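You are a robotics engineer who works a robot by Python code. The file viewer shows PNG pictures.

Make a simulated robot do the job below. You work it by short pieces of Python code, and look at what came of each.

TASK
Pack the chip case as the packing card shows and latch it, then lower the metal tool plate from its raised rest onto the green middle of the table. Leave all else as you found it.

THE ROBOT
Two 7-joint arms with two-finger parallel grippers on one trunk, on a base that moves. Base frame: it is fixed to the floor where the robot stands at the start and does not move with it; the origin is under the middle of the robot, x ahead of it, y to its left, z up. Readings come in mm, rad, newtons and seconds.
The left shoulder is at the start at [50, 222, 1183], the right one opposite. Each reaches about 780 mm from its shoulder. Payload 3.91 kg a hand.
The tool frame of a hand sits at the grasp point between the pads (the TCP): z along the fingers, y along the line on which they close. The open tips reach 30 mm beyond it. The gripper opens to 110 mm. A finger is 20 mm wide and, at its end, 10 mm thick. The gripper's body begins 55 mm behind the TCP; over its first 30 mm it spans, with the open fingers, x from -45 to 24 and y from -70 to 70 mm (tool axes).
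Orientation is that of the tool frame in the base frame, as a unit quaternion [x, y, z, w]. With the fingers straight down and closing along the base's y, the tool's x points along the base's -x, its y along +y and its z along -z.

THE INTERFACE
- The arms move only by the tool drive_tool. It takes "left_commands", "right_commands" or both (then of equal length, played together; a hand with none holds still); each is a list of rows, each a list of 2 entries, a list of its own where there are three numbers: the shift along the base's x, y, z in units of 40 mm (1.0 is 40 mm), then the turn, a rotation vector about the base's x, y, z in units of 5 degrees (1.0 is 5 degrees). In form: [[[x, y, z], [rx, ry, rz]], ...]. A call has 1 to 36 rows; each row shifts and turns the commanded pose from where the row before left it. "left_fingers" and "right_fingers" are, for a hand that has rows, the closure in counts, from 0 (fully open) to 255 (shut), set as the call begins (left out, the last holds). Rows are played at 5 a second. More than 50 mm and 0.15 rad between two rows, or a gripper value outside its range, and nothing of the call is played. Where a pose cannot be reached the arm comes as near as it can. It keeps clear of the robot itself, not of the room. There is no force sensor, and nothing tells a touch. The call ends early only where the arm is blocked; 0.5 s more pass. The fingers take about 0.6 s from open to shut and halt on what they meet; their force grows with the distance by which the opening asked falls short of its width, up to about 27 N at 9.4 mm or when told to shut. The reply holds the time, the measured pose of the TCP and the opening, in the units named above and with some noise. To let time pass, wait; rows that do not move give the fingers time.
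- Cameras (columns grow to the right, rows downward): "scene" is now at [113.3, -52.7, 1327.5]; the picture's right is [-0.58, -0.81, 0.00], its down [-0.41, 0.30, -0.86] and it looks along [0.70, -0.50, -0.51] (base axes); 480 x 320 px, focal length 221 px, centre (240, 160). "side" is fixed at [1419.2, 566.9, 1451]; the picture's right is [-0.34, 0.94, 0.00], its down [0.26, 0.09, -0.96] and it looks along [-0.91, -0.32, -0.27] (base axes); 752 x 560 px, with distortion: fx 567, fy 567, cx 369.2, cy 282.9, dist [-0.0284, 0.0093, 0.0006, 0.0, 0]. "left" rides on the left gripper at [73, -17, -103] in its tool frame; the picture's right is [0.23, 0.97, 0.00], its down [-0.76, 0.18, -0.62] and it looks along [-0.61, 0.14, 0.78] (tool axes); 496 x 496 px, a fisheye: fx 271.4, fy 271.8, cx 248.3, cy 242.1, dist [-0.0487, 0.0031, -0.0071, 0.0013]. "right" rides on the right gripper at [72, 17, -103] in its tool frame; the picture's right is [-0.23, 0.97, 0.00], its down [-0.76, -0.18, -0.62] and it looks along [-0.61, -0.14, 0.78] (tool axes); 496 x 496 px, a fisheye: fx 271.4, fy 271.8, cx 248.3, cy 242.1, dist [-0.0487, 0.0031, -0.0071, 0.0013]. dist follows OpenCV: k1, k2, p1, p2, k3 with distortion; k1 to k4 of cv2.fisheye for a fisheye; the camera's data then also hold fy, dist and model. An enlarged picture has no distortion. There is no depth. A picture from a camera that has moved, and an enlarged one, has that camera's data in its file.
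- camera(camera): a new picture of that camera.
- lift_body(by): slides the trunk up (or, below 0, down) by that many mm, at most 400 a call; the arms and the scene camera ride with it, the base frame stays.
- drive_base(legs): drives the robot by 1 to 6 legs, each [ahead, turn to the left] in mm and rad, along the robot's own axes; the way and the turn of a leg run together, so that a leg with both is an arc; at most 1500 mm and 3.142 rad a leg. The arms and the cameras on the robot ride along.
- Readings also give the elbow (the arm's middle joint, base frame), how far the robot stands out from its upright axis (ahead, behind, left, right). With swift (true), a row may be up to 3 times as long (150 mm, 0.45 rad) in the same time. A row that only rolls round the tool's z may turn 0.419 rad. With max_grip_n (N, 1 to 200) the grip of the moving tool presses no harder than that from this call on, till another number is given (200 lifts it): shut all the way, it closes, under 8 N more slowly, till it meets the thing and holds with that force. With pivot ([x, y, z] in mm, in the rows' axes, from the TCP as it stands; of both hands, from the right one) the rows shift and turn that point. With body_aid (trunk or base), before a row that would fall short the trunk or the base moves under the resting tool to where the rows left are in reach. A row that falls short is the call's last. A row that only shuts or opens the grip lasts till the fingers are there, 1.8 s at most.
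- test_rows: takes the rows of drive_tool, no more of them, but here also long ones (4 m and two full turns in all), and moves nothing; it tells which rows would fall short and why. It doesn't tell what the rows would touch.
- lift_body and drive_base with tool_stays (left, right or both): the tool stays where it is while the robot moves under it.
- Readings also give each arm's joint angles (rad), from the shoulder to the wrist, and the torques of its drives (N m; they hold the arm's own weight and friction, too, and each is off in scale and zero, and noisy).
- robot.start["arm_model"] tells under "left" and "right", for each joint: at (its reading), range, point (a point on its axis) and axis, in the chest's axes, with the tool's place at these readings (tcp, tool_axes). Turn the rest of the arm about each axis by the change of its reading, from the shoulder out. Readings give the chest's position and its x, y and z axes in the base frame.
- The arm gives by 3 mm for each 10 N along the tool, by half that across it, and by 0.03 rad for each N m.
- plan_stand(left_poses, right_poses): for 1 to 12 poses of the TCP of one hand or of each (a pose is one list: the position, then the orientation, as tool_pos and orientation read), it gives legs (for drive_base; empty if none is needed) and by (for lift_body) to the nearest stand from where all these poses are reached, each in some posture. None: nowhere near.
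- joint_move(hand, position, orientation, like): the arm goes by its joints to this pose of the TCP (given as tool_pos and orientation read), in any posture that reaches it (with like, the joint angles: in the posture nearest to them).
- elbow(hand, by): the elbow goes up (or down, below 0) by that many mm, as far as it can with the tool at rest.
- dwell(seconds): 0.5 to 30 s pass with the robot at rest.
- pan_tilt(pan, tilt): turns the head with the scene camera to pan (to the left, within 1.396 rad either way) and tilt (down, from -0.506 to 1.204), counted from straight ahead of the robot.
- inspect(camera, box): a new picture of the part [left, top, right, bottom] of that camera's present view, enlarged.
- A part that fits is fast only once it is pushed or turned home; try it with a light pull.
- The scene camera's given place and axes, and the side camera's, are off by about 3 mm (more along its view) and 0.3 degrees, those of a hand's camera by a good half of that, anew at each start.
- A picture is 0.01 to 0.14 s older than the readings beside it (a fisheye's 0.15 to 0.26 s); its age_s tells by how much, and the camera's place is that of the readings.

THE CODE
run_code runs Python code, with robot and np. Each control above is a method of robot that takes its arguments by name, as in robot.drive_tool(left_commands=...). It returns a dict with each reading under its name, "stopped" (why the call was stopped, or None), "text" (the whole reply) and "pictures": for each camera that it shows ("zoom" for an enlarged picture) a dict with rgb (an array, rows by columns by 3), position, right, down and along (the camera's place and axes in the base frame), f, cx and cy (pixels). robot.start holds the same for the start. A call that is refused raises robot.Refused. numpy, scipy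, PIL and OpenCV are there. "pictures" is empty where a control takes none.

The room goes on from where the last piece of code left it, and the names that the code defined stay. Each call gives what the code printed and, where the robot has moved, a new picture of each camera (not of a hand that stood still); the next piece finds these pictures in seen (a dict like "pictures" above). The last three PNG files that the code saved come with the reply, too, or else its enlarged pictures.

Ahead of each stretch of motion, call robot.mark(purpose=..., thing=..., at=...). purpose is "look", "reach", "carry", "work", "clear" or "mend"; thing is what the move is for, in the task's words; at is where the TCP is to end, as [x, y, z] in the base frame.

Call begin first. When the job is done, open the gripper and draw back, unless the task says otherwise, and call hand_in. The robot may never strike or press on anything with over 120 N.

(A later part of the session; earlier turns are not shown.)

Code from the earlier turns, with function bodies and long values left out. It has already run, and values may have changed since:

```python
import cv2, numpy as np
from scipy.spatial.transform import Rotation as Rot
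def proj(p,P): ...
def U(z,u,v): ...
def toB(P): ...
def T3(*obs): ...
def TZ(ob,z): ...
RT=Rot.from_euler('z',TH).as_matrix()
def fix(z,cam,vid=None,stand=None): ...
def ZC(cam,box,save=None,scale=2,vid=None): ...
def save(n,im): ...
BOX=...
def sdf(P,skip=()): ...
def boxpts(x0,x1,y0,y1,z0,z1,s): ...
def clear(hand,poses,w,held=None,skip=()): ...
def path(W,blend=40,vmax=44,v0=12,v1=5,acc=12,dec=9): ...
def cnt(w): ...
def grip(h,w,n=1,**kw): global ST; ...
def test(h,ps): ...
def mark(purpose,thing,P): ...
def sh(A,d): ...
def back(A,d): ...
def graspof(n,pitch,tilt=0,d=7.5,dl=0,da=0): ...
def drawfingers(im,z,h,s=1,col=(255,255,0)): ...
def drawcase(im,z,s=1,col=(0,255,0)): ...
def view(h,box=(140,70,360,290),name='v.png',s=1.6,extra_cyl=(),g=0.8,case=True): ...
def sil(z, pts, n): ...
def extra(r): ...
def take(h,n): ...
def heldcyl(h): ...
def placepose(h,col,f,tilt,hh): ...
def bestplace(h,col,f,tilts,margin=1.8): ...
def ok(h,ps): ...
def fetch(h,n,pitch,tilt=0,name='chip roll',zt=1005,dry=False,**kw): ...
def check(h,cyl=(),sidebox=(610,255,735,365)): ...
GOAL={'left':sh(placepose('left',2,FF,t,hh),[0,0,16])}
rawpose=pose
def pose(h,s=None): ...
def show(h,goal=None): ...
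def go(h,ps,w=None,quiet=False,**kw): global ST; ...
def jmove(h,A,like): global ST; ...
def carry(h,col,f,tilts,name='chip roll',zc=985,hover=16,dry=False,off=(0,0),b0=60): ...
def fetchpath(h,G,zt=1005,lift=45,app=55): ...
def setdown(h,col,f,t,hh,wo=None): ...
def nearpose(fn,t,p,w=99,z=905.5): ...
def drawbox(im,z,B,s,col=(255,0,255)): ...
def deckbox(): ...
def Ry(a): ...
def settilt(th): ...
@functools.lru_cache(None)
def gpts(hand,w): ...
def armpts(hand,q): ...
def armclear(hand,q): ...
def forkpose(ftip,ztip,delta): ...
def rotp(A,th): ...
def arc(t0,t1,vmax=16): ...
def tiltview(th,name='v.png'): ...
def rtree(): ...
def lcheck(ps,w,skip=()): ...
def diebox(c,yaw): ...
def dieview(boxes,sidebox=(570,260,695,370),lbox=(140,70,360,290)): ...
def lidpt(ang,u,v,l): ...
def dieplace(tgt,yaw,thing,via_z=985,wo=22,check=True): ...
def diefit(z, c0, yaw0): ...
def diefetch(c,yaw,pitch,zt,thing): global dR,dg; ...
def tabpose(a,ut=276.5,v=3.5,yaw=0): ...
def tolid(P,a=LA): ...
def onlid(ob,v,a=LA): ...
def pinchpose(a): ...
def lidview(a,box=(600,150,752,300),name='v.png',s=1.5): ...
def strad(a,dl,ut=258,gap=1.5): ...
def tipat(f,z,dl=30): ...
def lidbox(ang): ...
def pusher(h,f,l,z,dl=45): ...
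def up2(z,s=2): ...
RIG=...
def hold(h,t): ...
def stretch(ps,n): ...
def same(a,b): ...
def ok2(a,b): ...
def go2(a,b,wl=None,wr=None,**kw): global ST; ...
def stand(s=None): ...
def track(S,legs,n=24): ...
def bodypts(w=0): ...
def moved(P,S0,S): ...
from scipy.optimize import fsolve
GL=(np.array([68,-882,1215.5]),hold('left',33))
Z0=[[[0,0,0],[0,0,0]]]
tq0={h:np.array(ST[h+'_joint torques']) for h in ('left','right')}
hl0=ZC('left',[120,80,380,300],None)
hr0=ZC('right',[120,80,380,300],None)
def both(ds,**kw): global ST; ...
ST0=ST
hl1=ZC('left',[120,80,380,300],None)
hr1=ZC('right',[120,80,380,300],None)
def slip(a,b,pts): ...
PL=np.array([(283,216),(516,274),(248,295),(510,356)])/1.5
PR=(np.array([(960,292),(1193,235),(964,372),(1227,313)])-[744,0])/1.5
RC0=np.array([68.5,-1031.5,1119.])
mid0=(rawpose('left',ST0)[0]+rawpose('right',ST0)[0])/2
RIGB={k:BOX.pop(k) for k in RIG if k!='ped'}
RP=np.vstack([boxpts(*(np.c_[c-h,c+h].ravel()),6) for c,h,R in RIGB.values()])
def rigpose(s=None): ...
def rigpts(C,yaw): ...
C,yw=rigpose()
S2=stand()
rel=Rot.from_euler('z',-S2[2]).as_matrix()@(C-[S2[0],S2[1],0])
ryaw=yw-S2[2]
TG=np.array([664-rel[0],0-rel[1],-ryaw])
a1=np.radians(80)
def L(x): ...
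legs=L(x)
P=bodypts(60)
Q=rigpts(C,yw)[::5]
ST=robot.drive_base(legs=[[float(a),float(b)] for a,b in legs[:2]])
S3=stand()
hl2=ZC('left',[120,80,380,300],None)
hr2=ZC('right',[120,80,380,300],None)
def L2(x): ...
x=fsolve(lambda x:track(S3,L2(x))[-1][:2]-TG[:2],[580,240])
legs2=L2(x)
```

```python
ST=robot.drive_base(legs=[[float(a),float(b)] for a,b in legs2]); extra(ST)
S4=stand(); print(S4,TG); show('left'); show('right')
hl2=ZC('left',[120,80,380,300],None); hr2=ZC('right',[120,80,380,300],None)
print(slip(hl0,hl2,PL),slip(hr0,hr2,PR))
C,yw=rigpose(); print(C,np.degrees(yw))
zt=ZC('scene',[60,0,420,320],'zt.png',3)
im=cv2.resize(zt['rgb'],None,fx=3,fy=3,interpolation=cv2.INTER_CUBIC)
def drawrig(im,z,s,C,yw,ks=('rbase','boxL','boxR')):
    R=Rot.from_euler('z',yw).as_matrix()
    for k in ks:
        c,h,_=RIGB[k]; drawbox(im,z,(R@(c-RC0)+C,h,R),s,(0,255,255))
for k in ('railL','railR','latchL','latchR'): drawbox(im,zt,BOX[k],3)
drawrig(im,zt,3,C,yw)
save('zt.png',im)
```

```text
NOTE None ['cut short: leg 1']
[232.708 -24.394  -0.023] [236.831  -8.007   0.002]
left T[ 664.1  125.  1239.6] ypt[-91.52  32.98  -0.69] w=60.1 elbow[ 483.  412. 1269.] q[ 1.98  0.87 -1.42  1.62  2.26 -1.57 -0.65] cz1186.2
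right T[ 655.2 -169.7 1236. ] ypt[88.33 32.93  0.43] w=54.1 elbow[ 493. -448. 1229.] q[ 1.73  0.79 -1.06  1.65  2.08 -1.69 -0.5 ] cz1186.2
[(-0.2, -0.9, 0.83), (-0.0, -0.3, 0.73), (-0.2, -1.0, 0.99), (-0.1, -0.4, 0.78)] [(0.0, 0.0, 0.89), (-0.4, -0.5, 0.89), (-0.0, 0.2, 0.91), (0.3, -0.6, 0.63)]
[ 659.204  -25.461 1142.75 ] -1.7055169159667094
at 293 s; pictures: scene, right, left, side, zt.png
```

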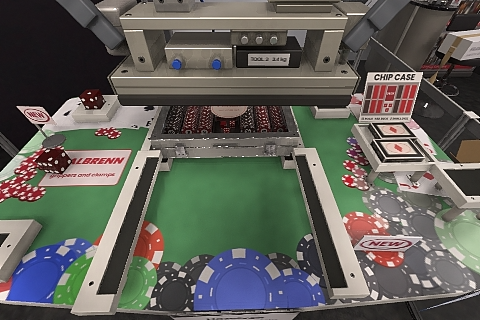

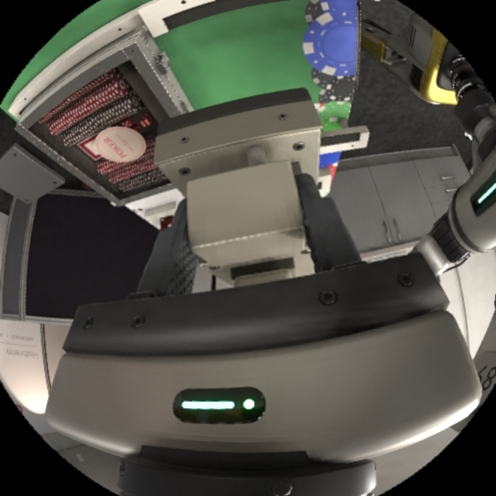

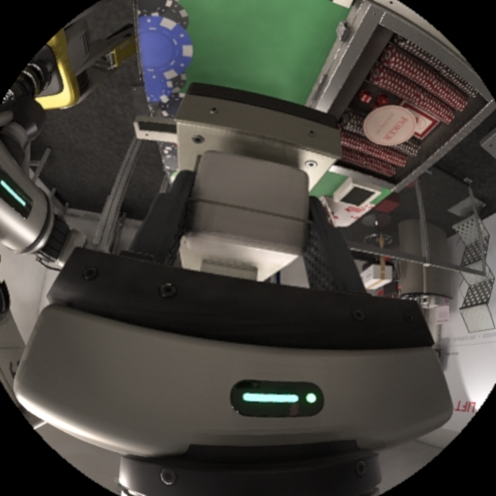

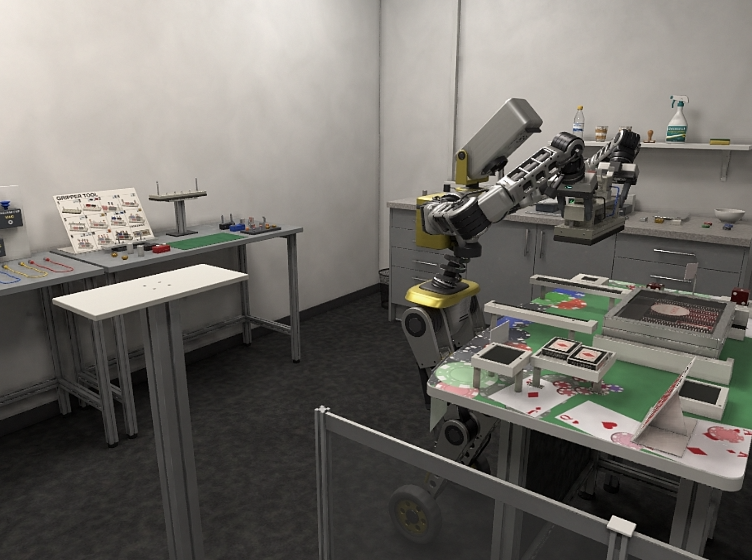

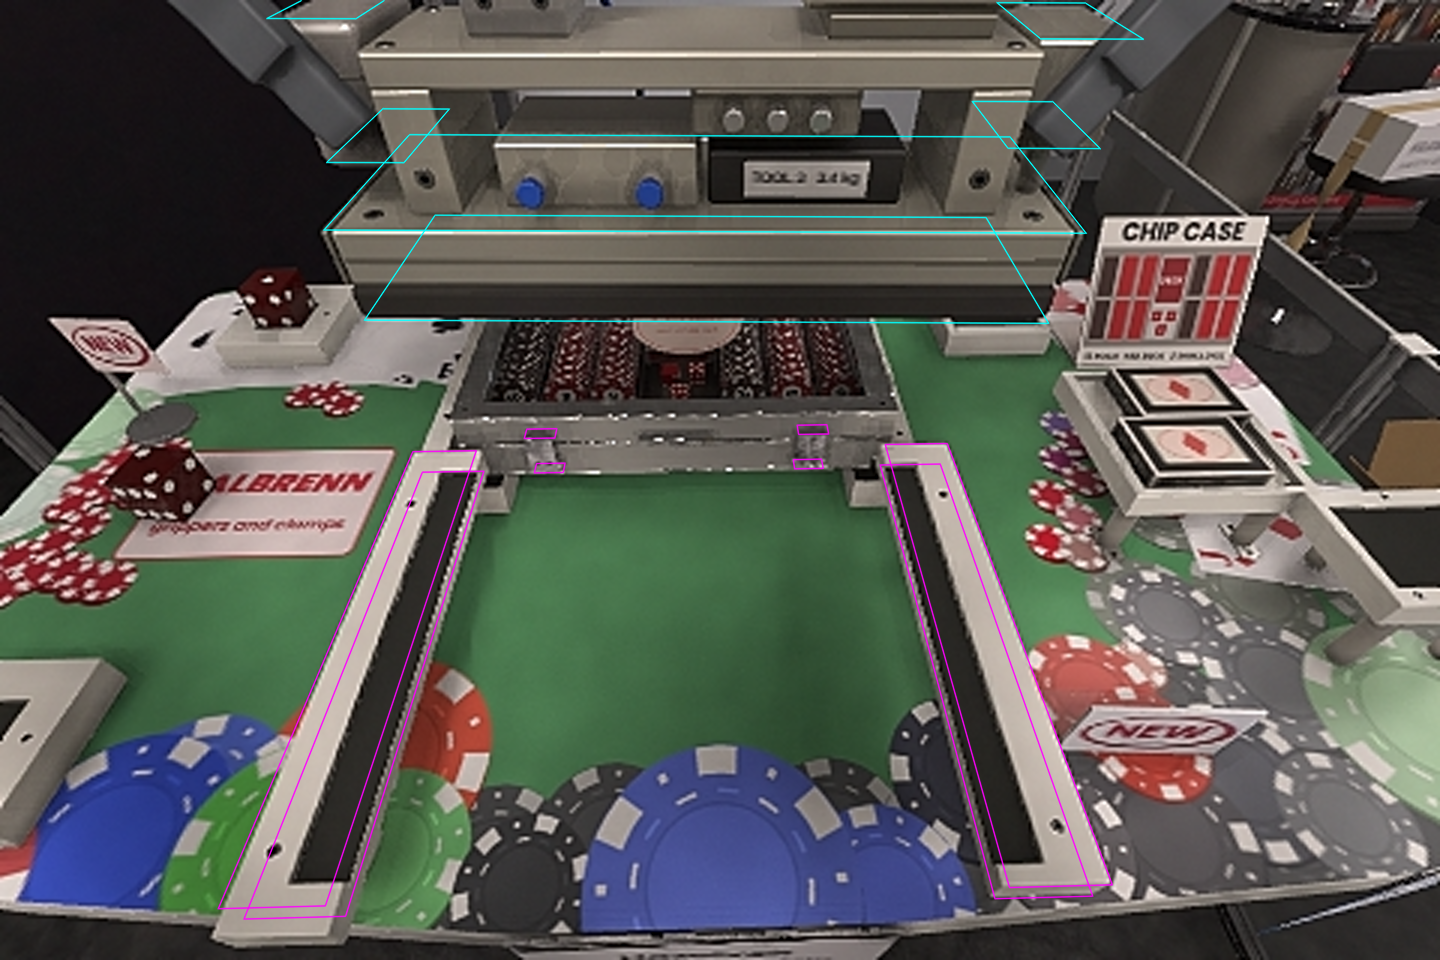

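```python
def rigmove(W,**kw):
    C,yw=rigpose(); Rz=lambda a:Rot.from_euler('z',a).as_matrix()
    ps=path([(C,Rz(yw))]+[(np.array(p,float),Rz(a)) for p,a in W],**kw); out=[]
    for h in ('left','right'):
        P,R=rawpose(h); out.append([(c+Q@Rz(-yw)@(P-C),Q@Rz(-yw)@R) for c,Q in ps])
    return ps,out[0],out[1]
ps,pl,pr=rigmove([([656,-1.5,1020],0),([656,-1.5,958],0)],blend=40,vmax=28,v0=5,v1=4,acc=6,dec=6)
psf,plf,prf=rigmove([([656,-1.5,1020],0),([656,-1.5,859],0)],blend=40,vmax=28,v0=5,v1=4,acc=6,dec=6)
print(len(ps),clear('left',plf,60),clear('right',prf,54),clear('left',plf[-1:],96),clear('right',prf[-1:],96))
print(min(sdf((RP-RC0)@Q.T+c,('table',)) for c,Q in psf))
t=ok2(plf,prf); assert 'every row is in reach' in t['text']
mark('carry','metal tool plate',plf[-1][0])
go2(pl,pr)
C,yw=rigpose(); print(C,np.degrees(yw))
zt=ZC('scene',[110,60,370,240],'zt.png',3)
im=cv2.resize(zt['rgb'],None,fx=3,fy=3,interpolation=cv2.INTER_CUBIC)
for k in ('railL','railR'): drawbox(im,zt,BOX[k],3)
drawrig(im,zt,3,C,yw); save('zt2.png',im)
zs=ZC('side',[500,230,680,370],'zs.png',2)
```

```text
12 ((9.8, 'railL'), 15) ((10.5, 'railR'), 15) ((9.6, 'railL'), 0) ((10.4, 'railR'), 0)
(9.5, 'railR')
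test: every row is in reach
left T[ 655.2  149.1 1055.7] ypt[-89.92  33.14  -0.54] w=60.1 elbow[ 446.  455. 1197.] q[ 1.65  1.1  -1.57  1.92  2.04 -1.21 -0.8 ] cz1186.4 err[-1.3  0.1  0.9] [-0.2 -0.2 -0.1]
right T[ 655.2 -144.5 1052.1] ypt[89.94 32.97  0.57] w=54.1 elbow[ 476. -467. 1147.] q[ 1.35  0.88 -1.2   1.89  1.83 -1.33 -0.61] cz1186.4 err[-1.   1.3  0.8] [ 0.   0.1 -0.1]
[654.86   -0.808 958.85 ] 0.04311198034264511
at 296 s; pictures: scene, right, left, side, zt.png, zt2.png, zs.png
```

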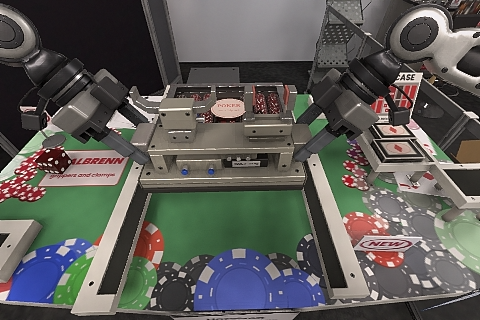

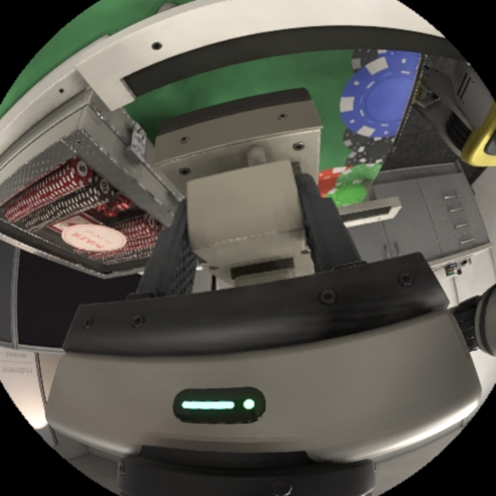

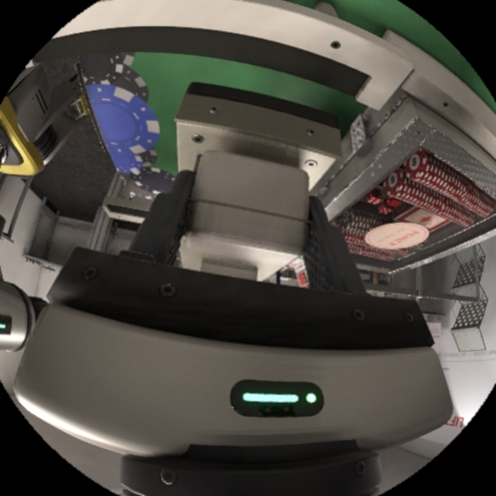

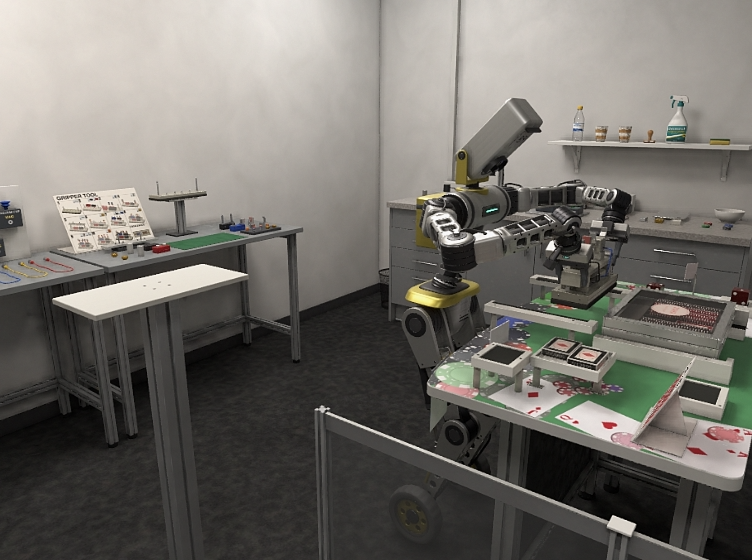

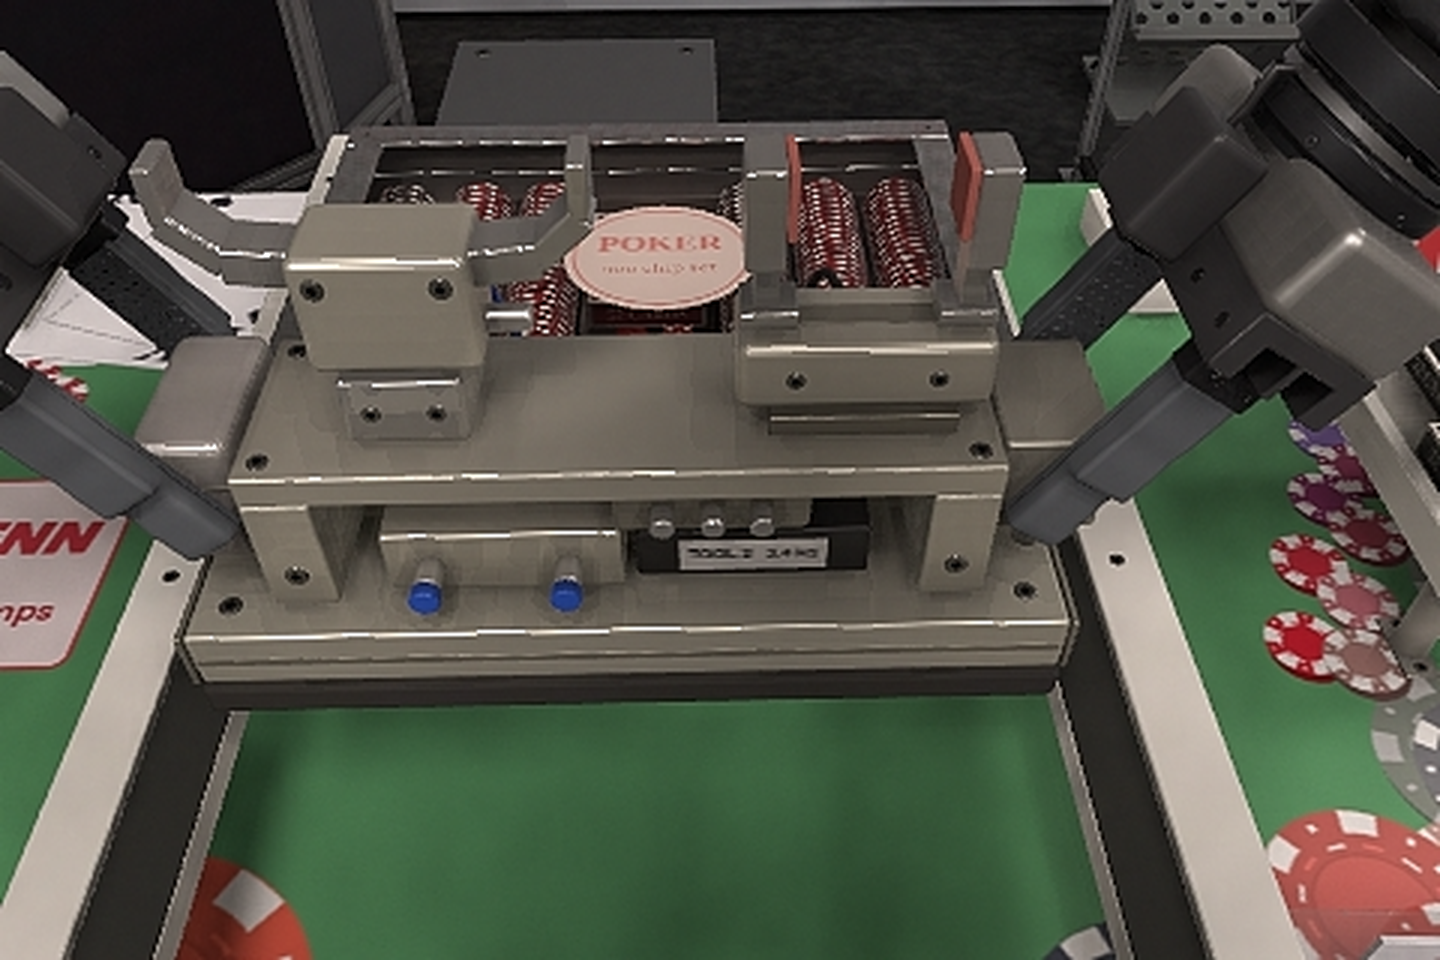

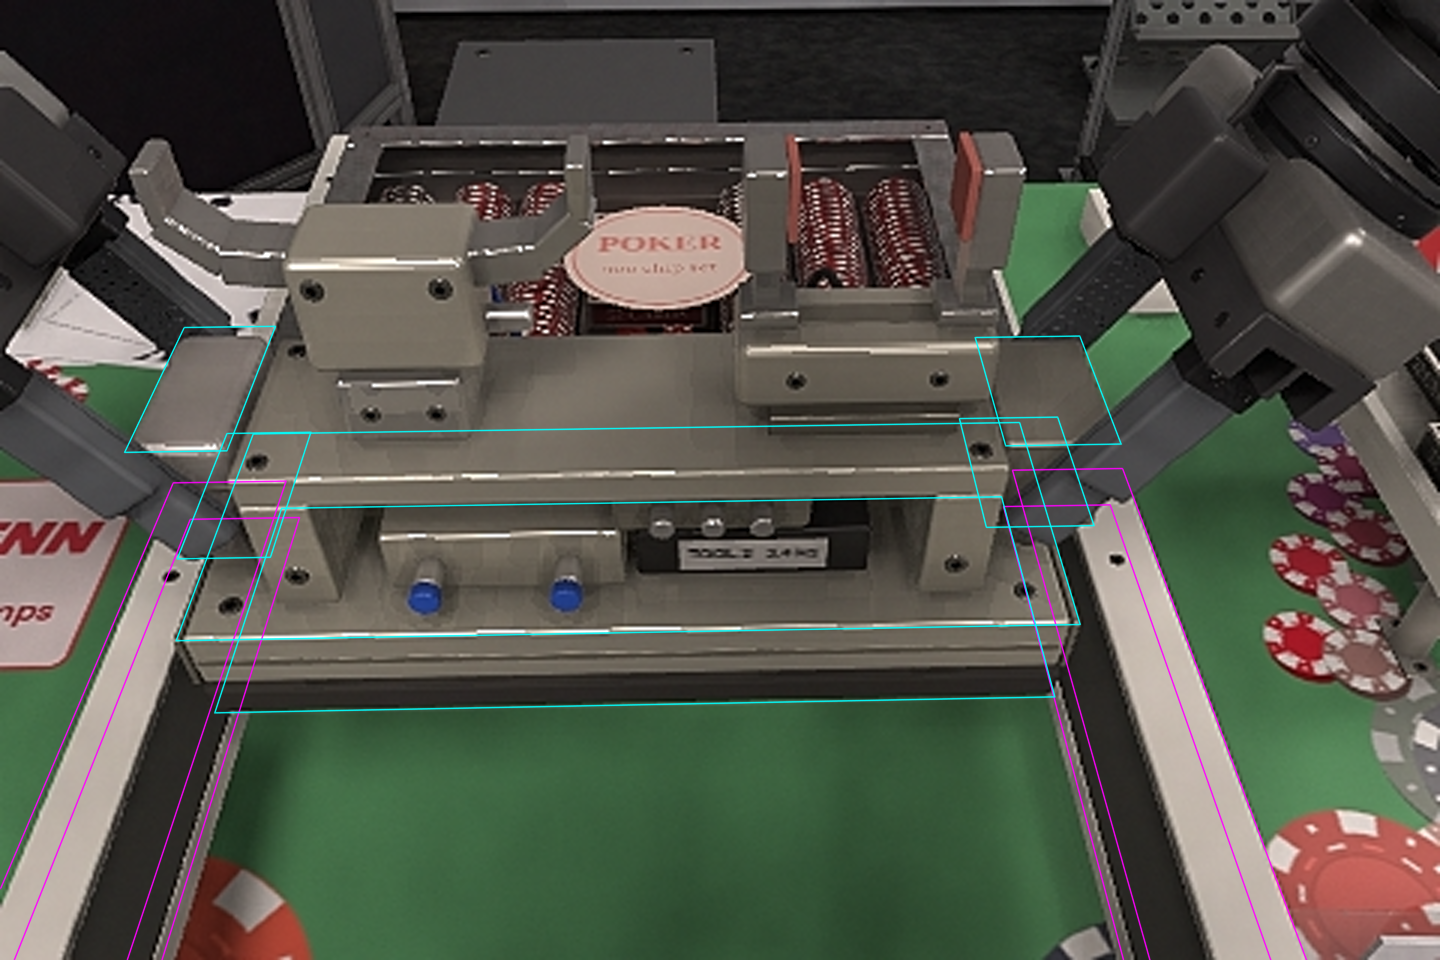

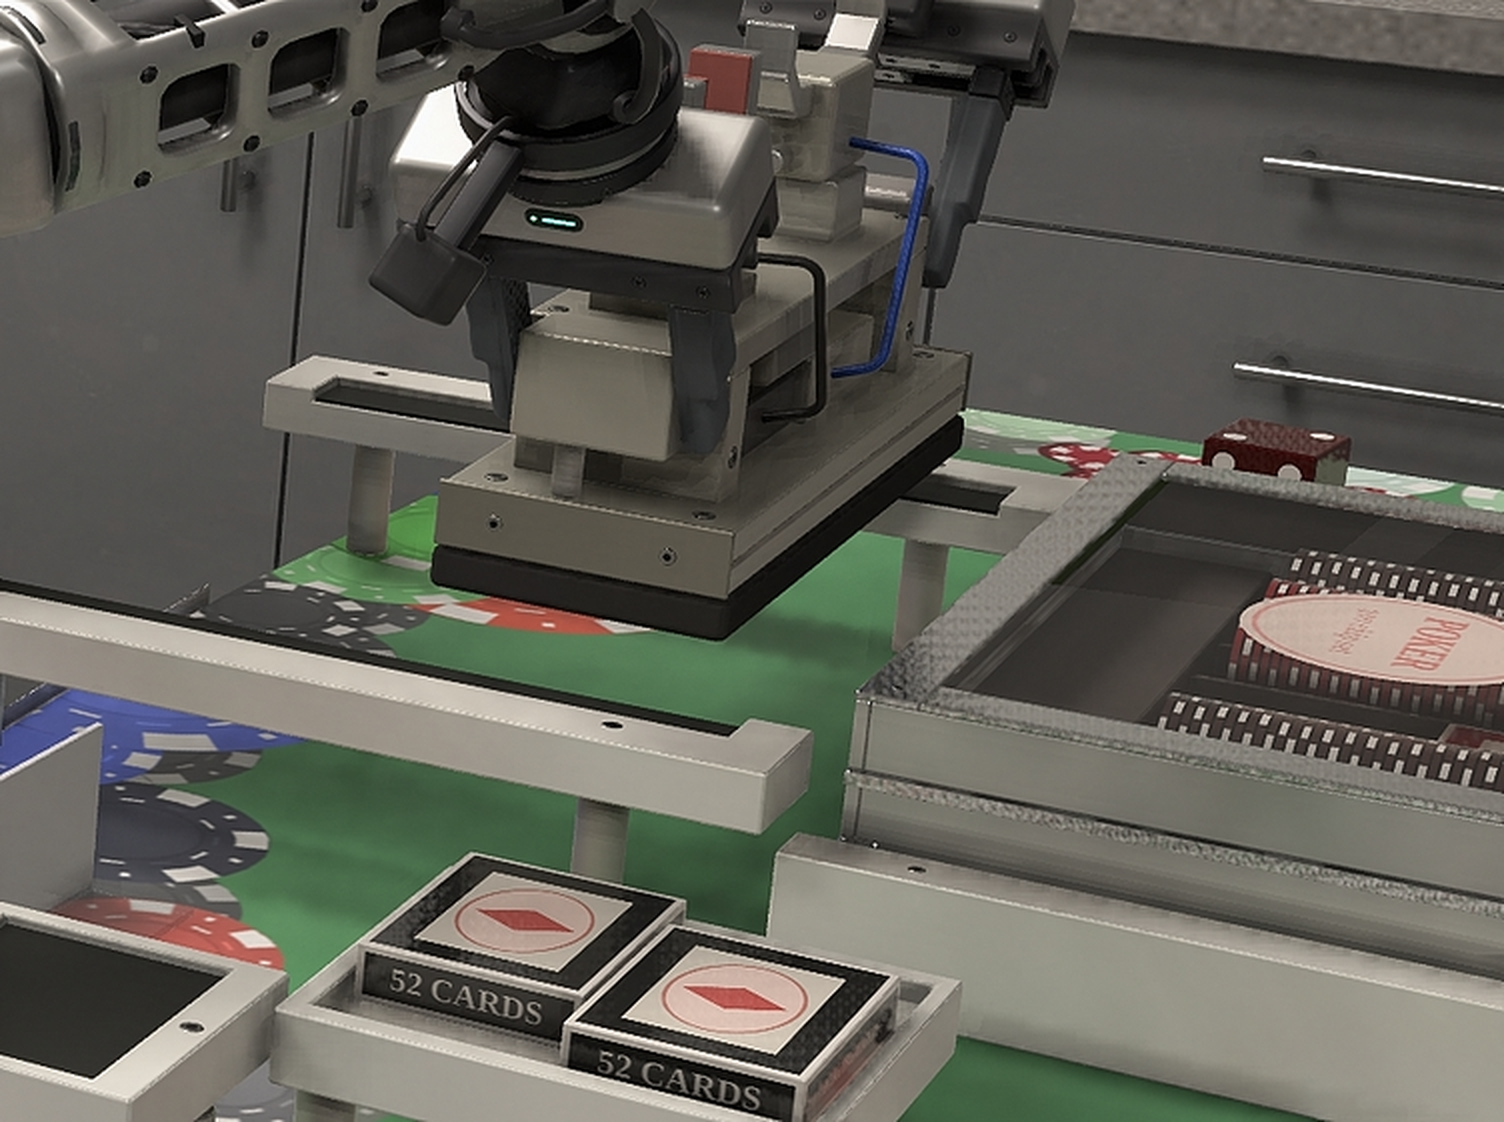

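```python
X,e=T3(U(zt,1024,590),U(zs,497,478)); print('screw',X,e,'model',C+[32.3-68.5,-1163.5+1031.5,41.3])
dz=C[2]-857.6
st=np.array([5,11,16,18,17,13,9,6,4,2.5,1.5]); st=st*dz/st.sum(); print(dz,st.round(1))
assert abs(X[2]-41.3-C[2])<2.5
tq1={h:np.array(ST[h+'_joint torques']) for h in ('left','right')}
both([[0,-0.7*s/dz,-s] for s in st])
C,yw=rigpose(); print(C,np.degrees(yw))
for h in ('left','right'): print(h,np.round(np.array(ST[h+'_joint torques'])-tq1[h],2))
zt=ZC('scene',[110,80,370,260],'zt.png',3)
zs=ZC('side',[500,260,660,380],'zs.png',2)
hl2=ZC('left',[120,80,380,300],None); hr2=ZC('right',[120,80,380,300],None)
print(slip(hl0,hl2,PL),slip(hr0,hr2,PR))
```

```text
screw [ 619.2 -132.7  998.9] [0.3, 0.3] model [ 618.66  -132.808 1000.15 ]
101.25000000000011 [ 4.9 10.8 15.7 17.7 16.7 12.8  8.8  5.9  3.9  2.5  1.5]
left T[652.9 148.  956.4] ypt[-89.71  33.2   -0.23] w=60.1 elbow[ 450.  450. 1165.] q[ 1.45  1.09 -1.67  1.9   1.9  -0.99 -0.89] cz1187.9
right T[ 655.2 -146.2  952.3] ypt[90.21 32.87  0.23] w=54.1 elbow[ 466. -468. 1110.] q[ 1.16  0.88 -1.3   1.86  1.68 -1.15 -0.74] cz1187.9
[653.743  -2.17  859.3  ] 0.4909521386424731
left [-1.94  1.32 -1.22  1.54 -0.13 -0.84 -0.1 ]
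right [-2.7   0.7  -1.38  0.8  -0.51 -0.29  0.17]
[(40.0, 20.0, 0.45), (-40.0, 24.0, 0.24), (11.0, 40.0, 0.46), (32.8, 29.1, 0.58)] [(11.9, 15.7, 0.4), (-9.2, 18.6, 0.34), (8.2, -38.2, 0.66), (-33.3, -33.5, 0.42)]
at 299 s; pictures: scene, right, left, side, zt.png, zs.png
```

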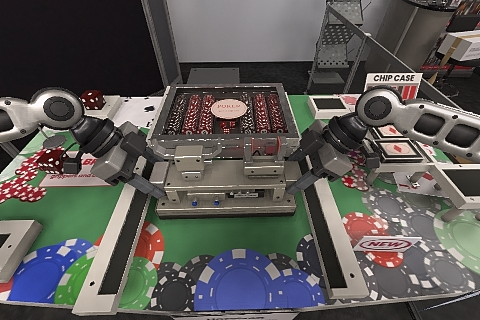

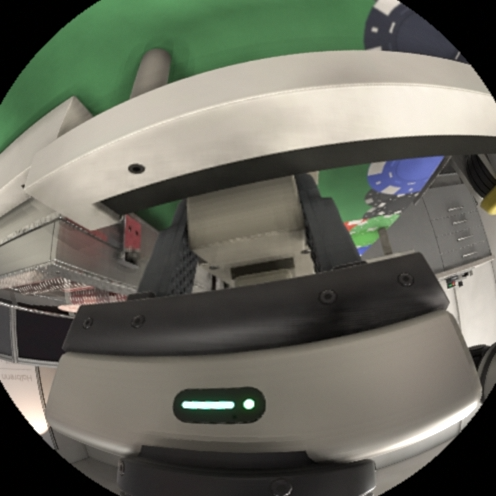

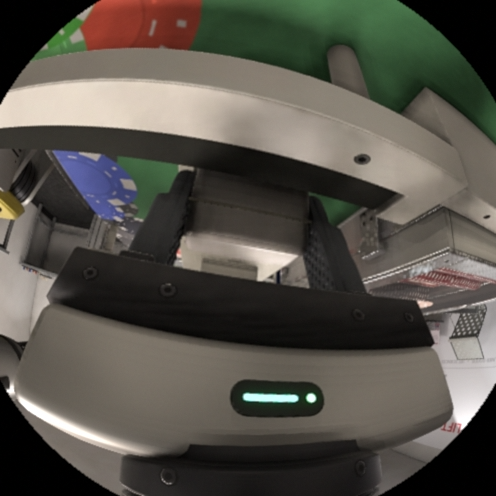

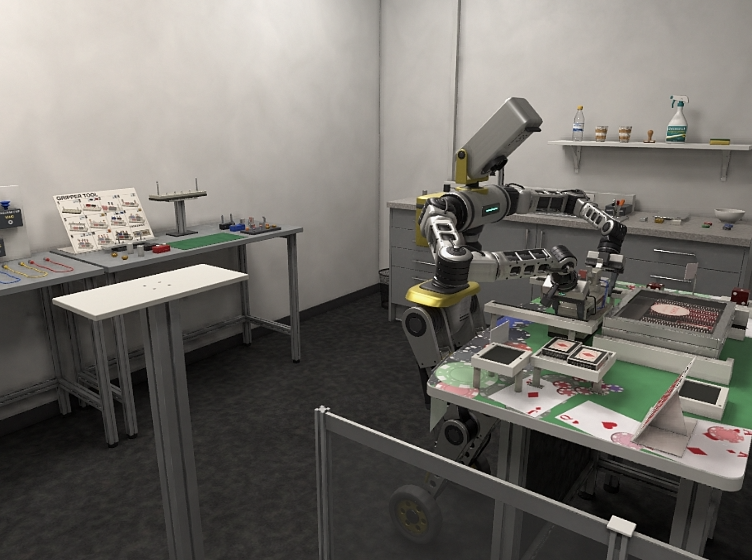

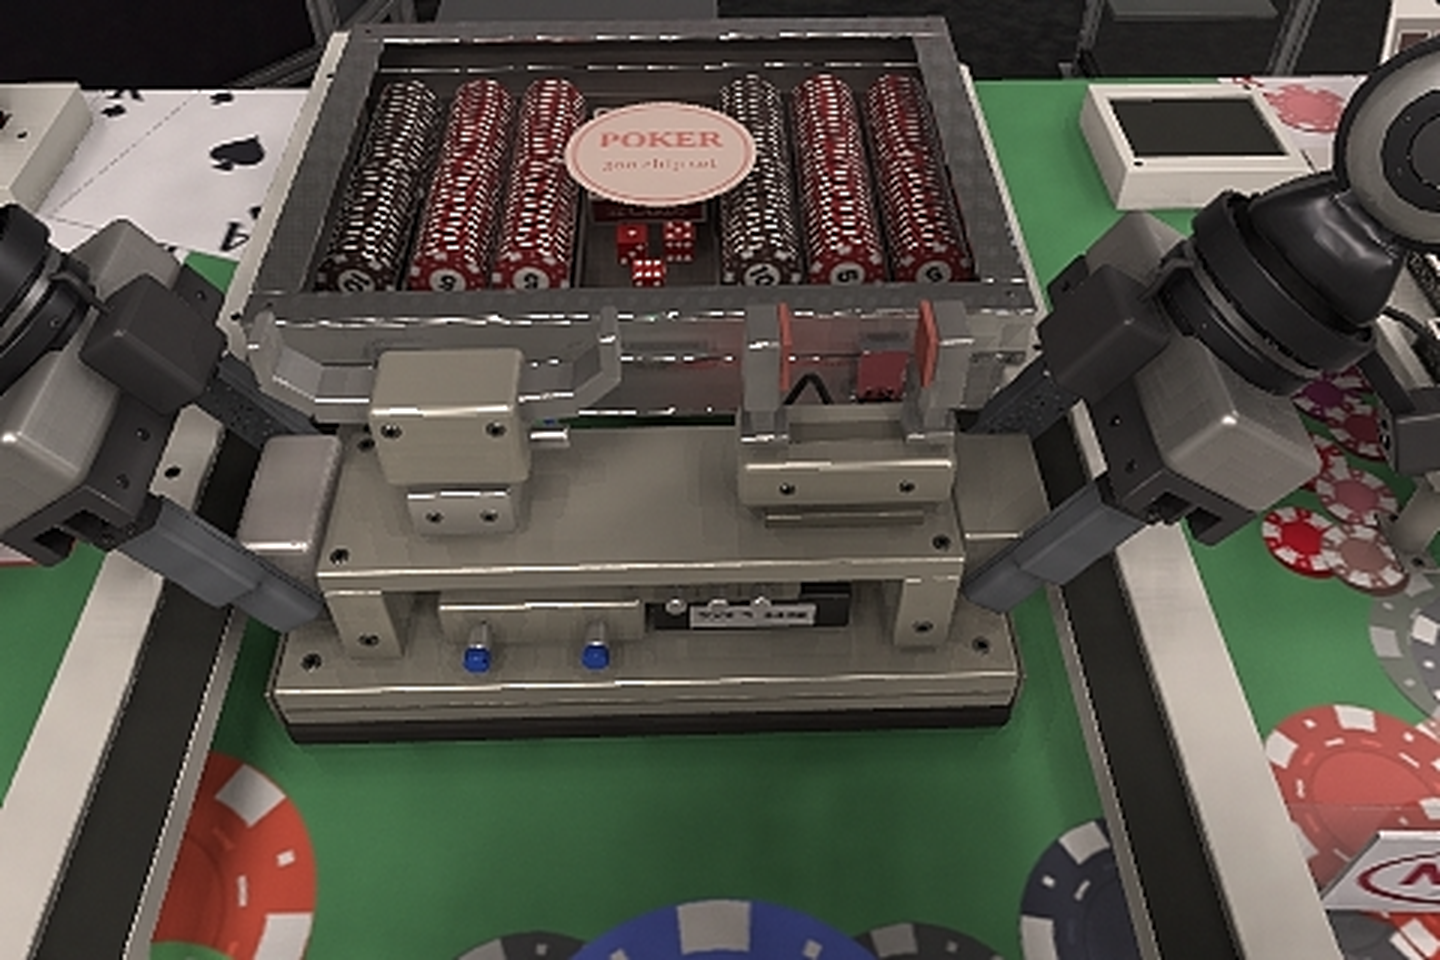

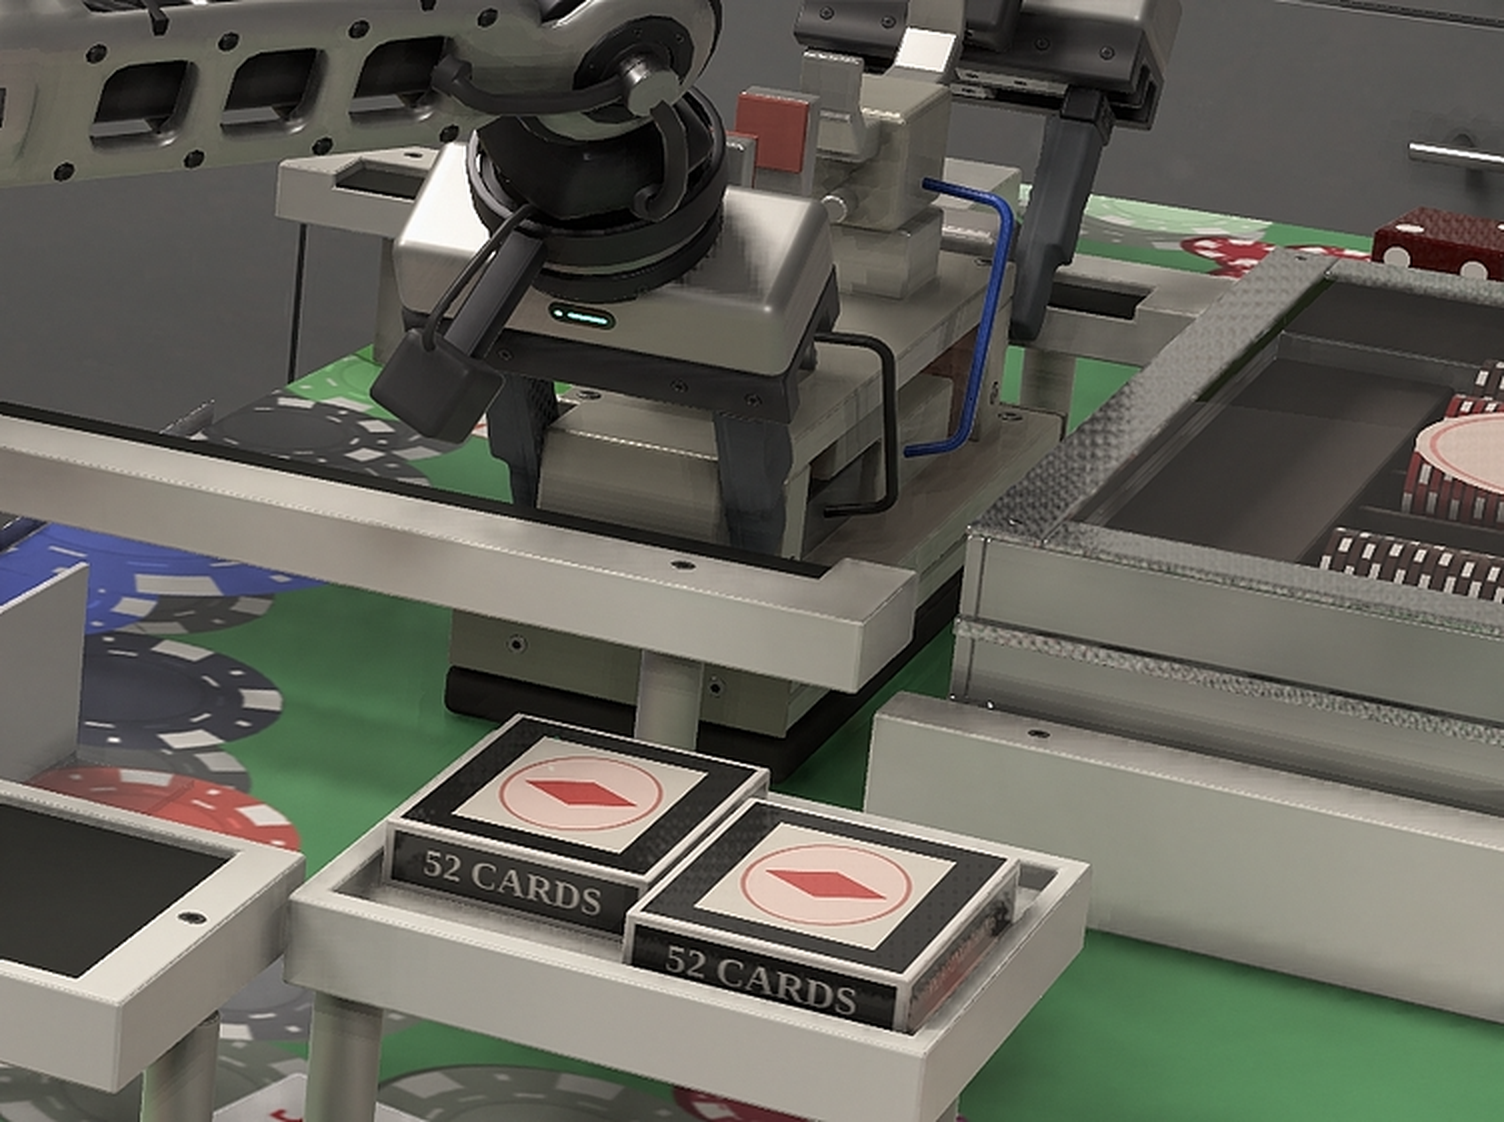

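```python
both([[0,0,-1.5],[0,0,-1.0]])
C,yw=rigpose(); print(C,np.degrees(yw))
for h in ('left','right'): print(h,np.round(np.array(ST[h+'_joint torques'])-tq1[h],2))
assert C[2]>857.8
Rz_=Rot.from_euler('z',yw).as_matrix()
for k,(c,h_,_) in RIGB.items(): BOX[k]=(Rz_@(c-RC0)+[C[0],C[1],859],h_,Rz_)
A,B=rawpose('left'),rawpose('right')
pl=path([A,back(A,85),(np.array([575,215,1120.]),A[1])],blend=35,vmax=38,v0=6,acc=9); pr=path([B,back(B,85),(np.array([575,-225,1120.]),B[1])],blend=35,vmax=38,v0=6,acc=9)
pl,pr=same(pl,pr)
cl,cr=clear('left',pl,96),clear('right',pr,96); print(cl,cr)
t=ok2(pl,pr); assert 'every row is in reach' in t['text'] and cl[0][0]>6 and cr[0][0]>6
mark('clear','metal tool plate',pl[-1][0])
ST=robot.drive_tool(left_commands=Z0,right_commands=Z0,left_fingers=cnt(96),right_fingers=cnt(96)); extra(ST); show('left'); show('right')
assert ST['left_gripper_width']>90 and ST['right_gripper_width']>90
go2(pl,pr,110,110)
zt=ZC('scene',[110,70,370,260],'zt.png',3)
zs=ZC('side',[490,230,752,420],'zs.png',2)
```

```text
left T[652.5 148.  956.3] ypt[-89.64  33.28   0.  ] w=60.2 elbow[ 450.  450. 1165.] q[ 1.45  1.09 -1.67  1.9   1.9  -0.99 -0.89] cz1188.0
right T[ 655.  -146.2  952.2] ypt[90.29 32.9   0.09] w=54.1 elbow[ 466. -468. 1110.] q[ 1.16  0.88 -1.3   1.86  1.68 -1.15 -0.74] cz1188.0
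[653.429  -2.166 859.2  ] 0.5281614784887954
left [-3.08  1.31 -3.31  1.95 -0.41 -1.68  0.18]
right [-4.53  1.93 -3.11  0.46 -0.94 -0.7   0.28]
((11.0, 'railL'), 0) ((10.0, 'railR'), 0)
test: every row is in reach
left T[653.  148.1 950.7] ypt[-89.68  33.11  -0.61] w=95.9 elbow[ 450.  446. 1168.] q[ 1.44  1.08 -1.67  1.88  1.9  -0.99 -0.9 ] cz1188.3
right T[ 655.7 -145.6  948.1] ypt[90.39 33.06  0.45] w=96.4 elbow[ 466. -464. 1110.] q[ 1.15  0.87 -1.3   1.84  1.69 -1.14 -0.75] cz1188.3
left T[ 576.7  215.2 1115.5] ypt[-89.65  33.1   -0.5 ] w=109.7 elbow[ 357.  490. 1201.] q[ 1.7   1.43 -1.39  2.11  2.17 -1.43 -0.8 ] cz1188.3 err[ 1.7  0.2 -4.5] [ 0.2  0.5 -0. ]
right T[ 574.  -222.2 1116.7] ypt[90.17 33.14  0.16] w=110.0 elbow[ 390. -524. 1174.] q[ 1.37  1.23 -1.02  2.13  2.07 -1.46 -0.65] cz1188.3 err[-1.   2.8 -3.3] [ 0.2  0.1 -0.1]
at 303 s; pictures: scene, right, left, side, zt.png, zs.png
```

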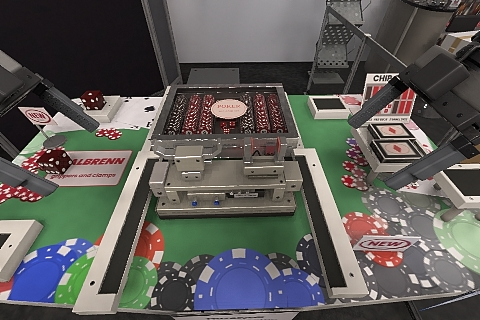

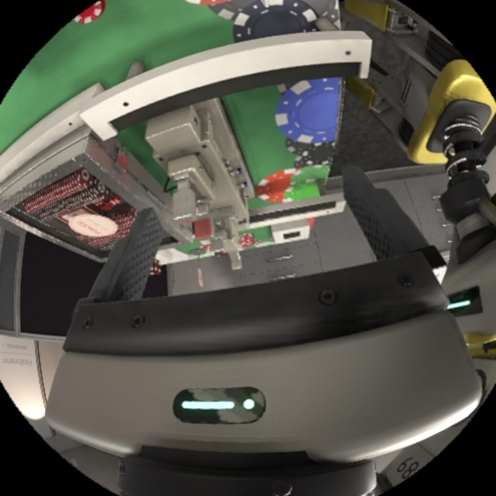

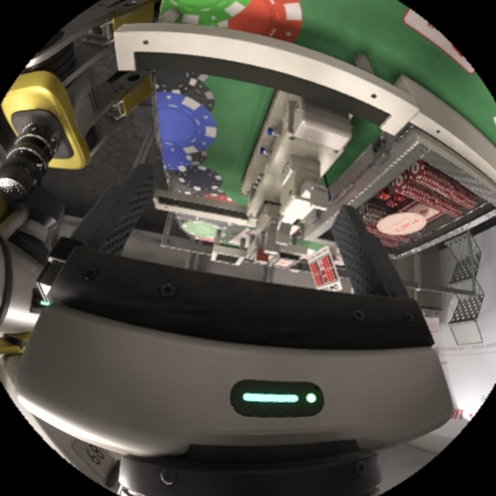

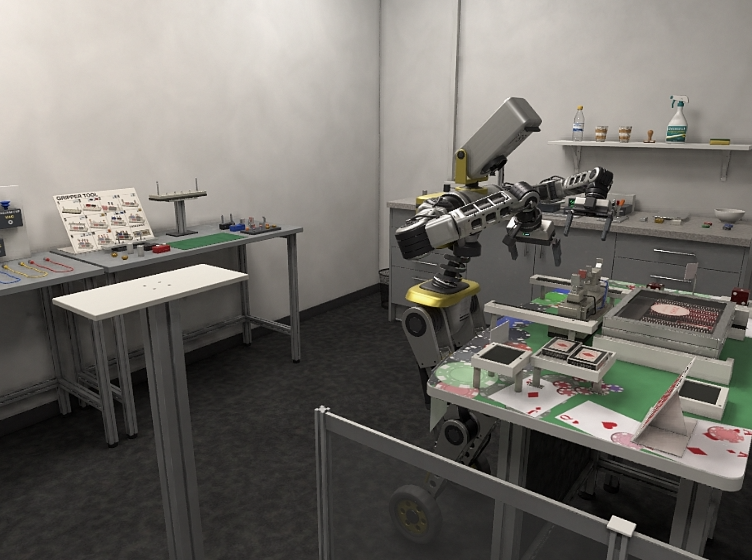

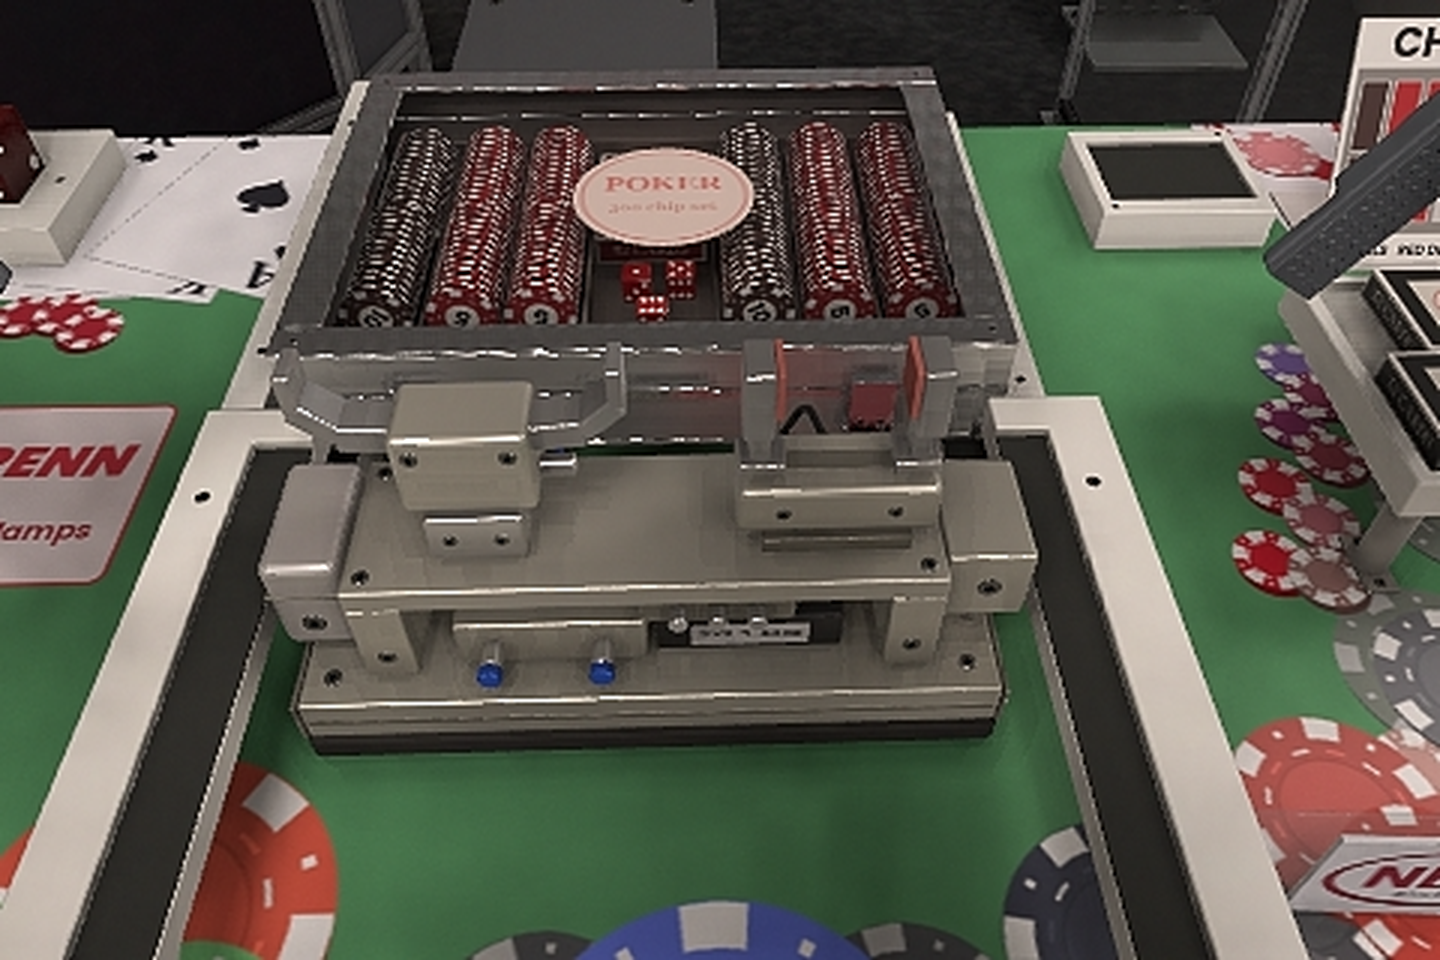

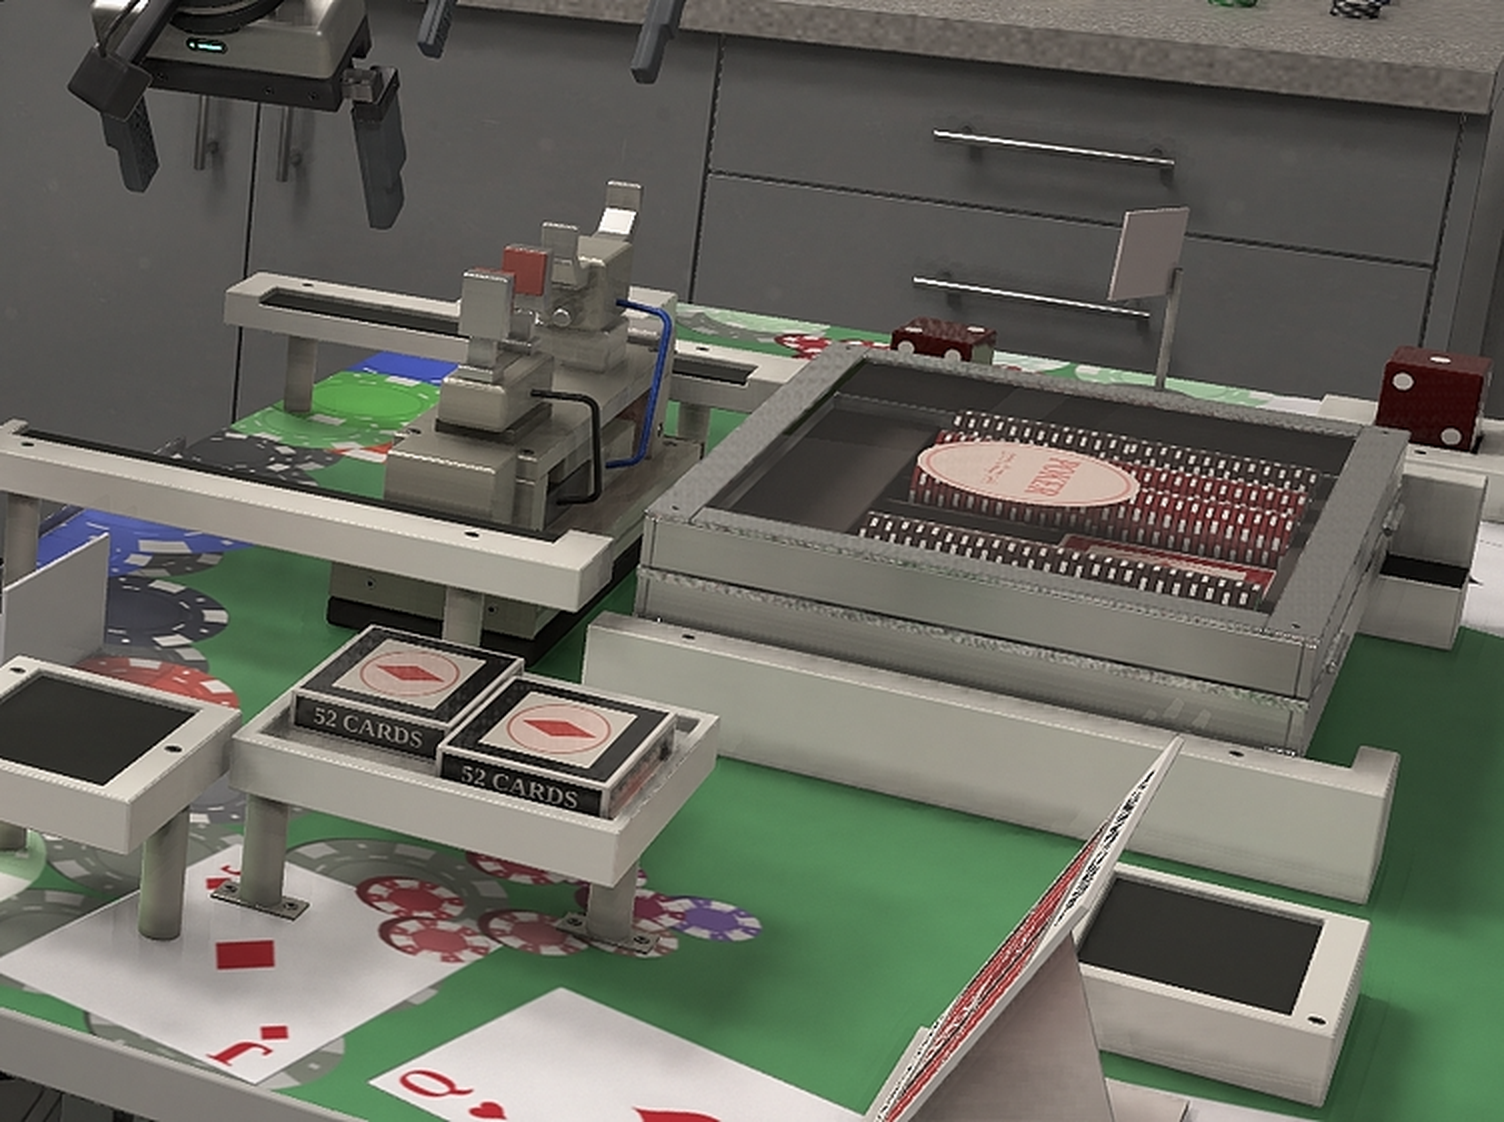

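```python
out=[]
for cam,P in (('left',[751,112,928]),('right',[751,-105,928])):
    p=fix(robot.camera(camera=cam)['pictures'][cam],cam); u,v=proj(p,toB(P))[0]
    z=ZC(cam,[int(u-45),int(v-45),int(u+45),int(v+45)],None); out.append(up2(z,1.5))
save('lat.png',np.hstack(out))
s1=robot.camera(camera='side')['pictures']['side']['rgb']; sA=robot.start['pictures']['side']['rgb']
save('cmp.png',cv2.resize(np.vstack([sA[150:560],s1[150:560]]),None,fx=1.8,fy=1.8,interpolation=cv2.INTER_CUBIC))
zc2=ZC('scene',[355,65,435,135],'card.png',2)
print('plate screws',TZ(U(zt,333,678),900.3),TZ(U(zt,967,661),900.3),T3(U(zt,929,564),U(zs,413,431)))
```

```text
plate screws [616.9 135.2 900.3] [ 619.2 -134.4  900.3] (array([ 627.1, -111.6,  957.6]), [0.3, 0.3])
at 303 s; pictures: lat.png, cmp.png, card.png
```

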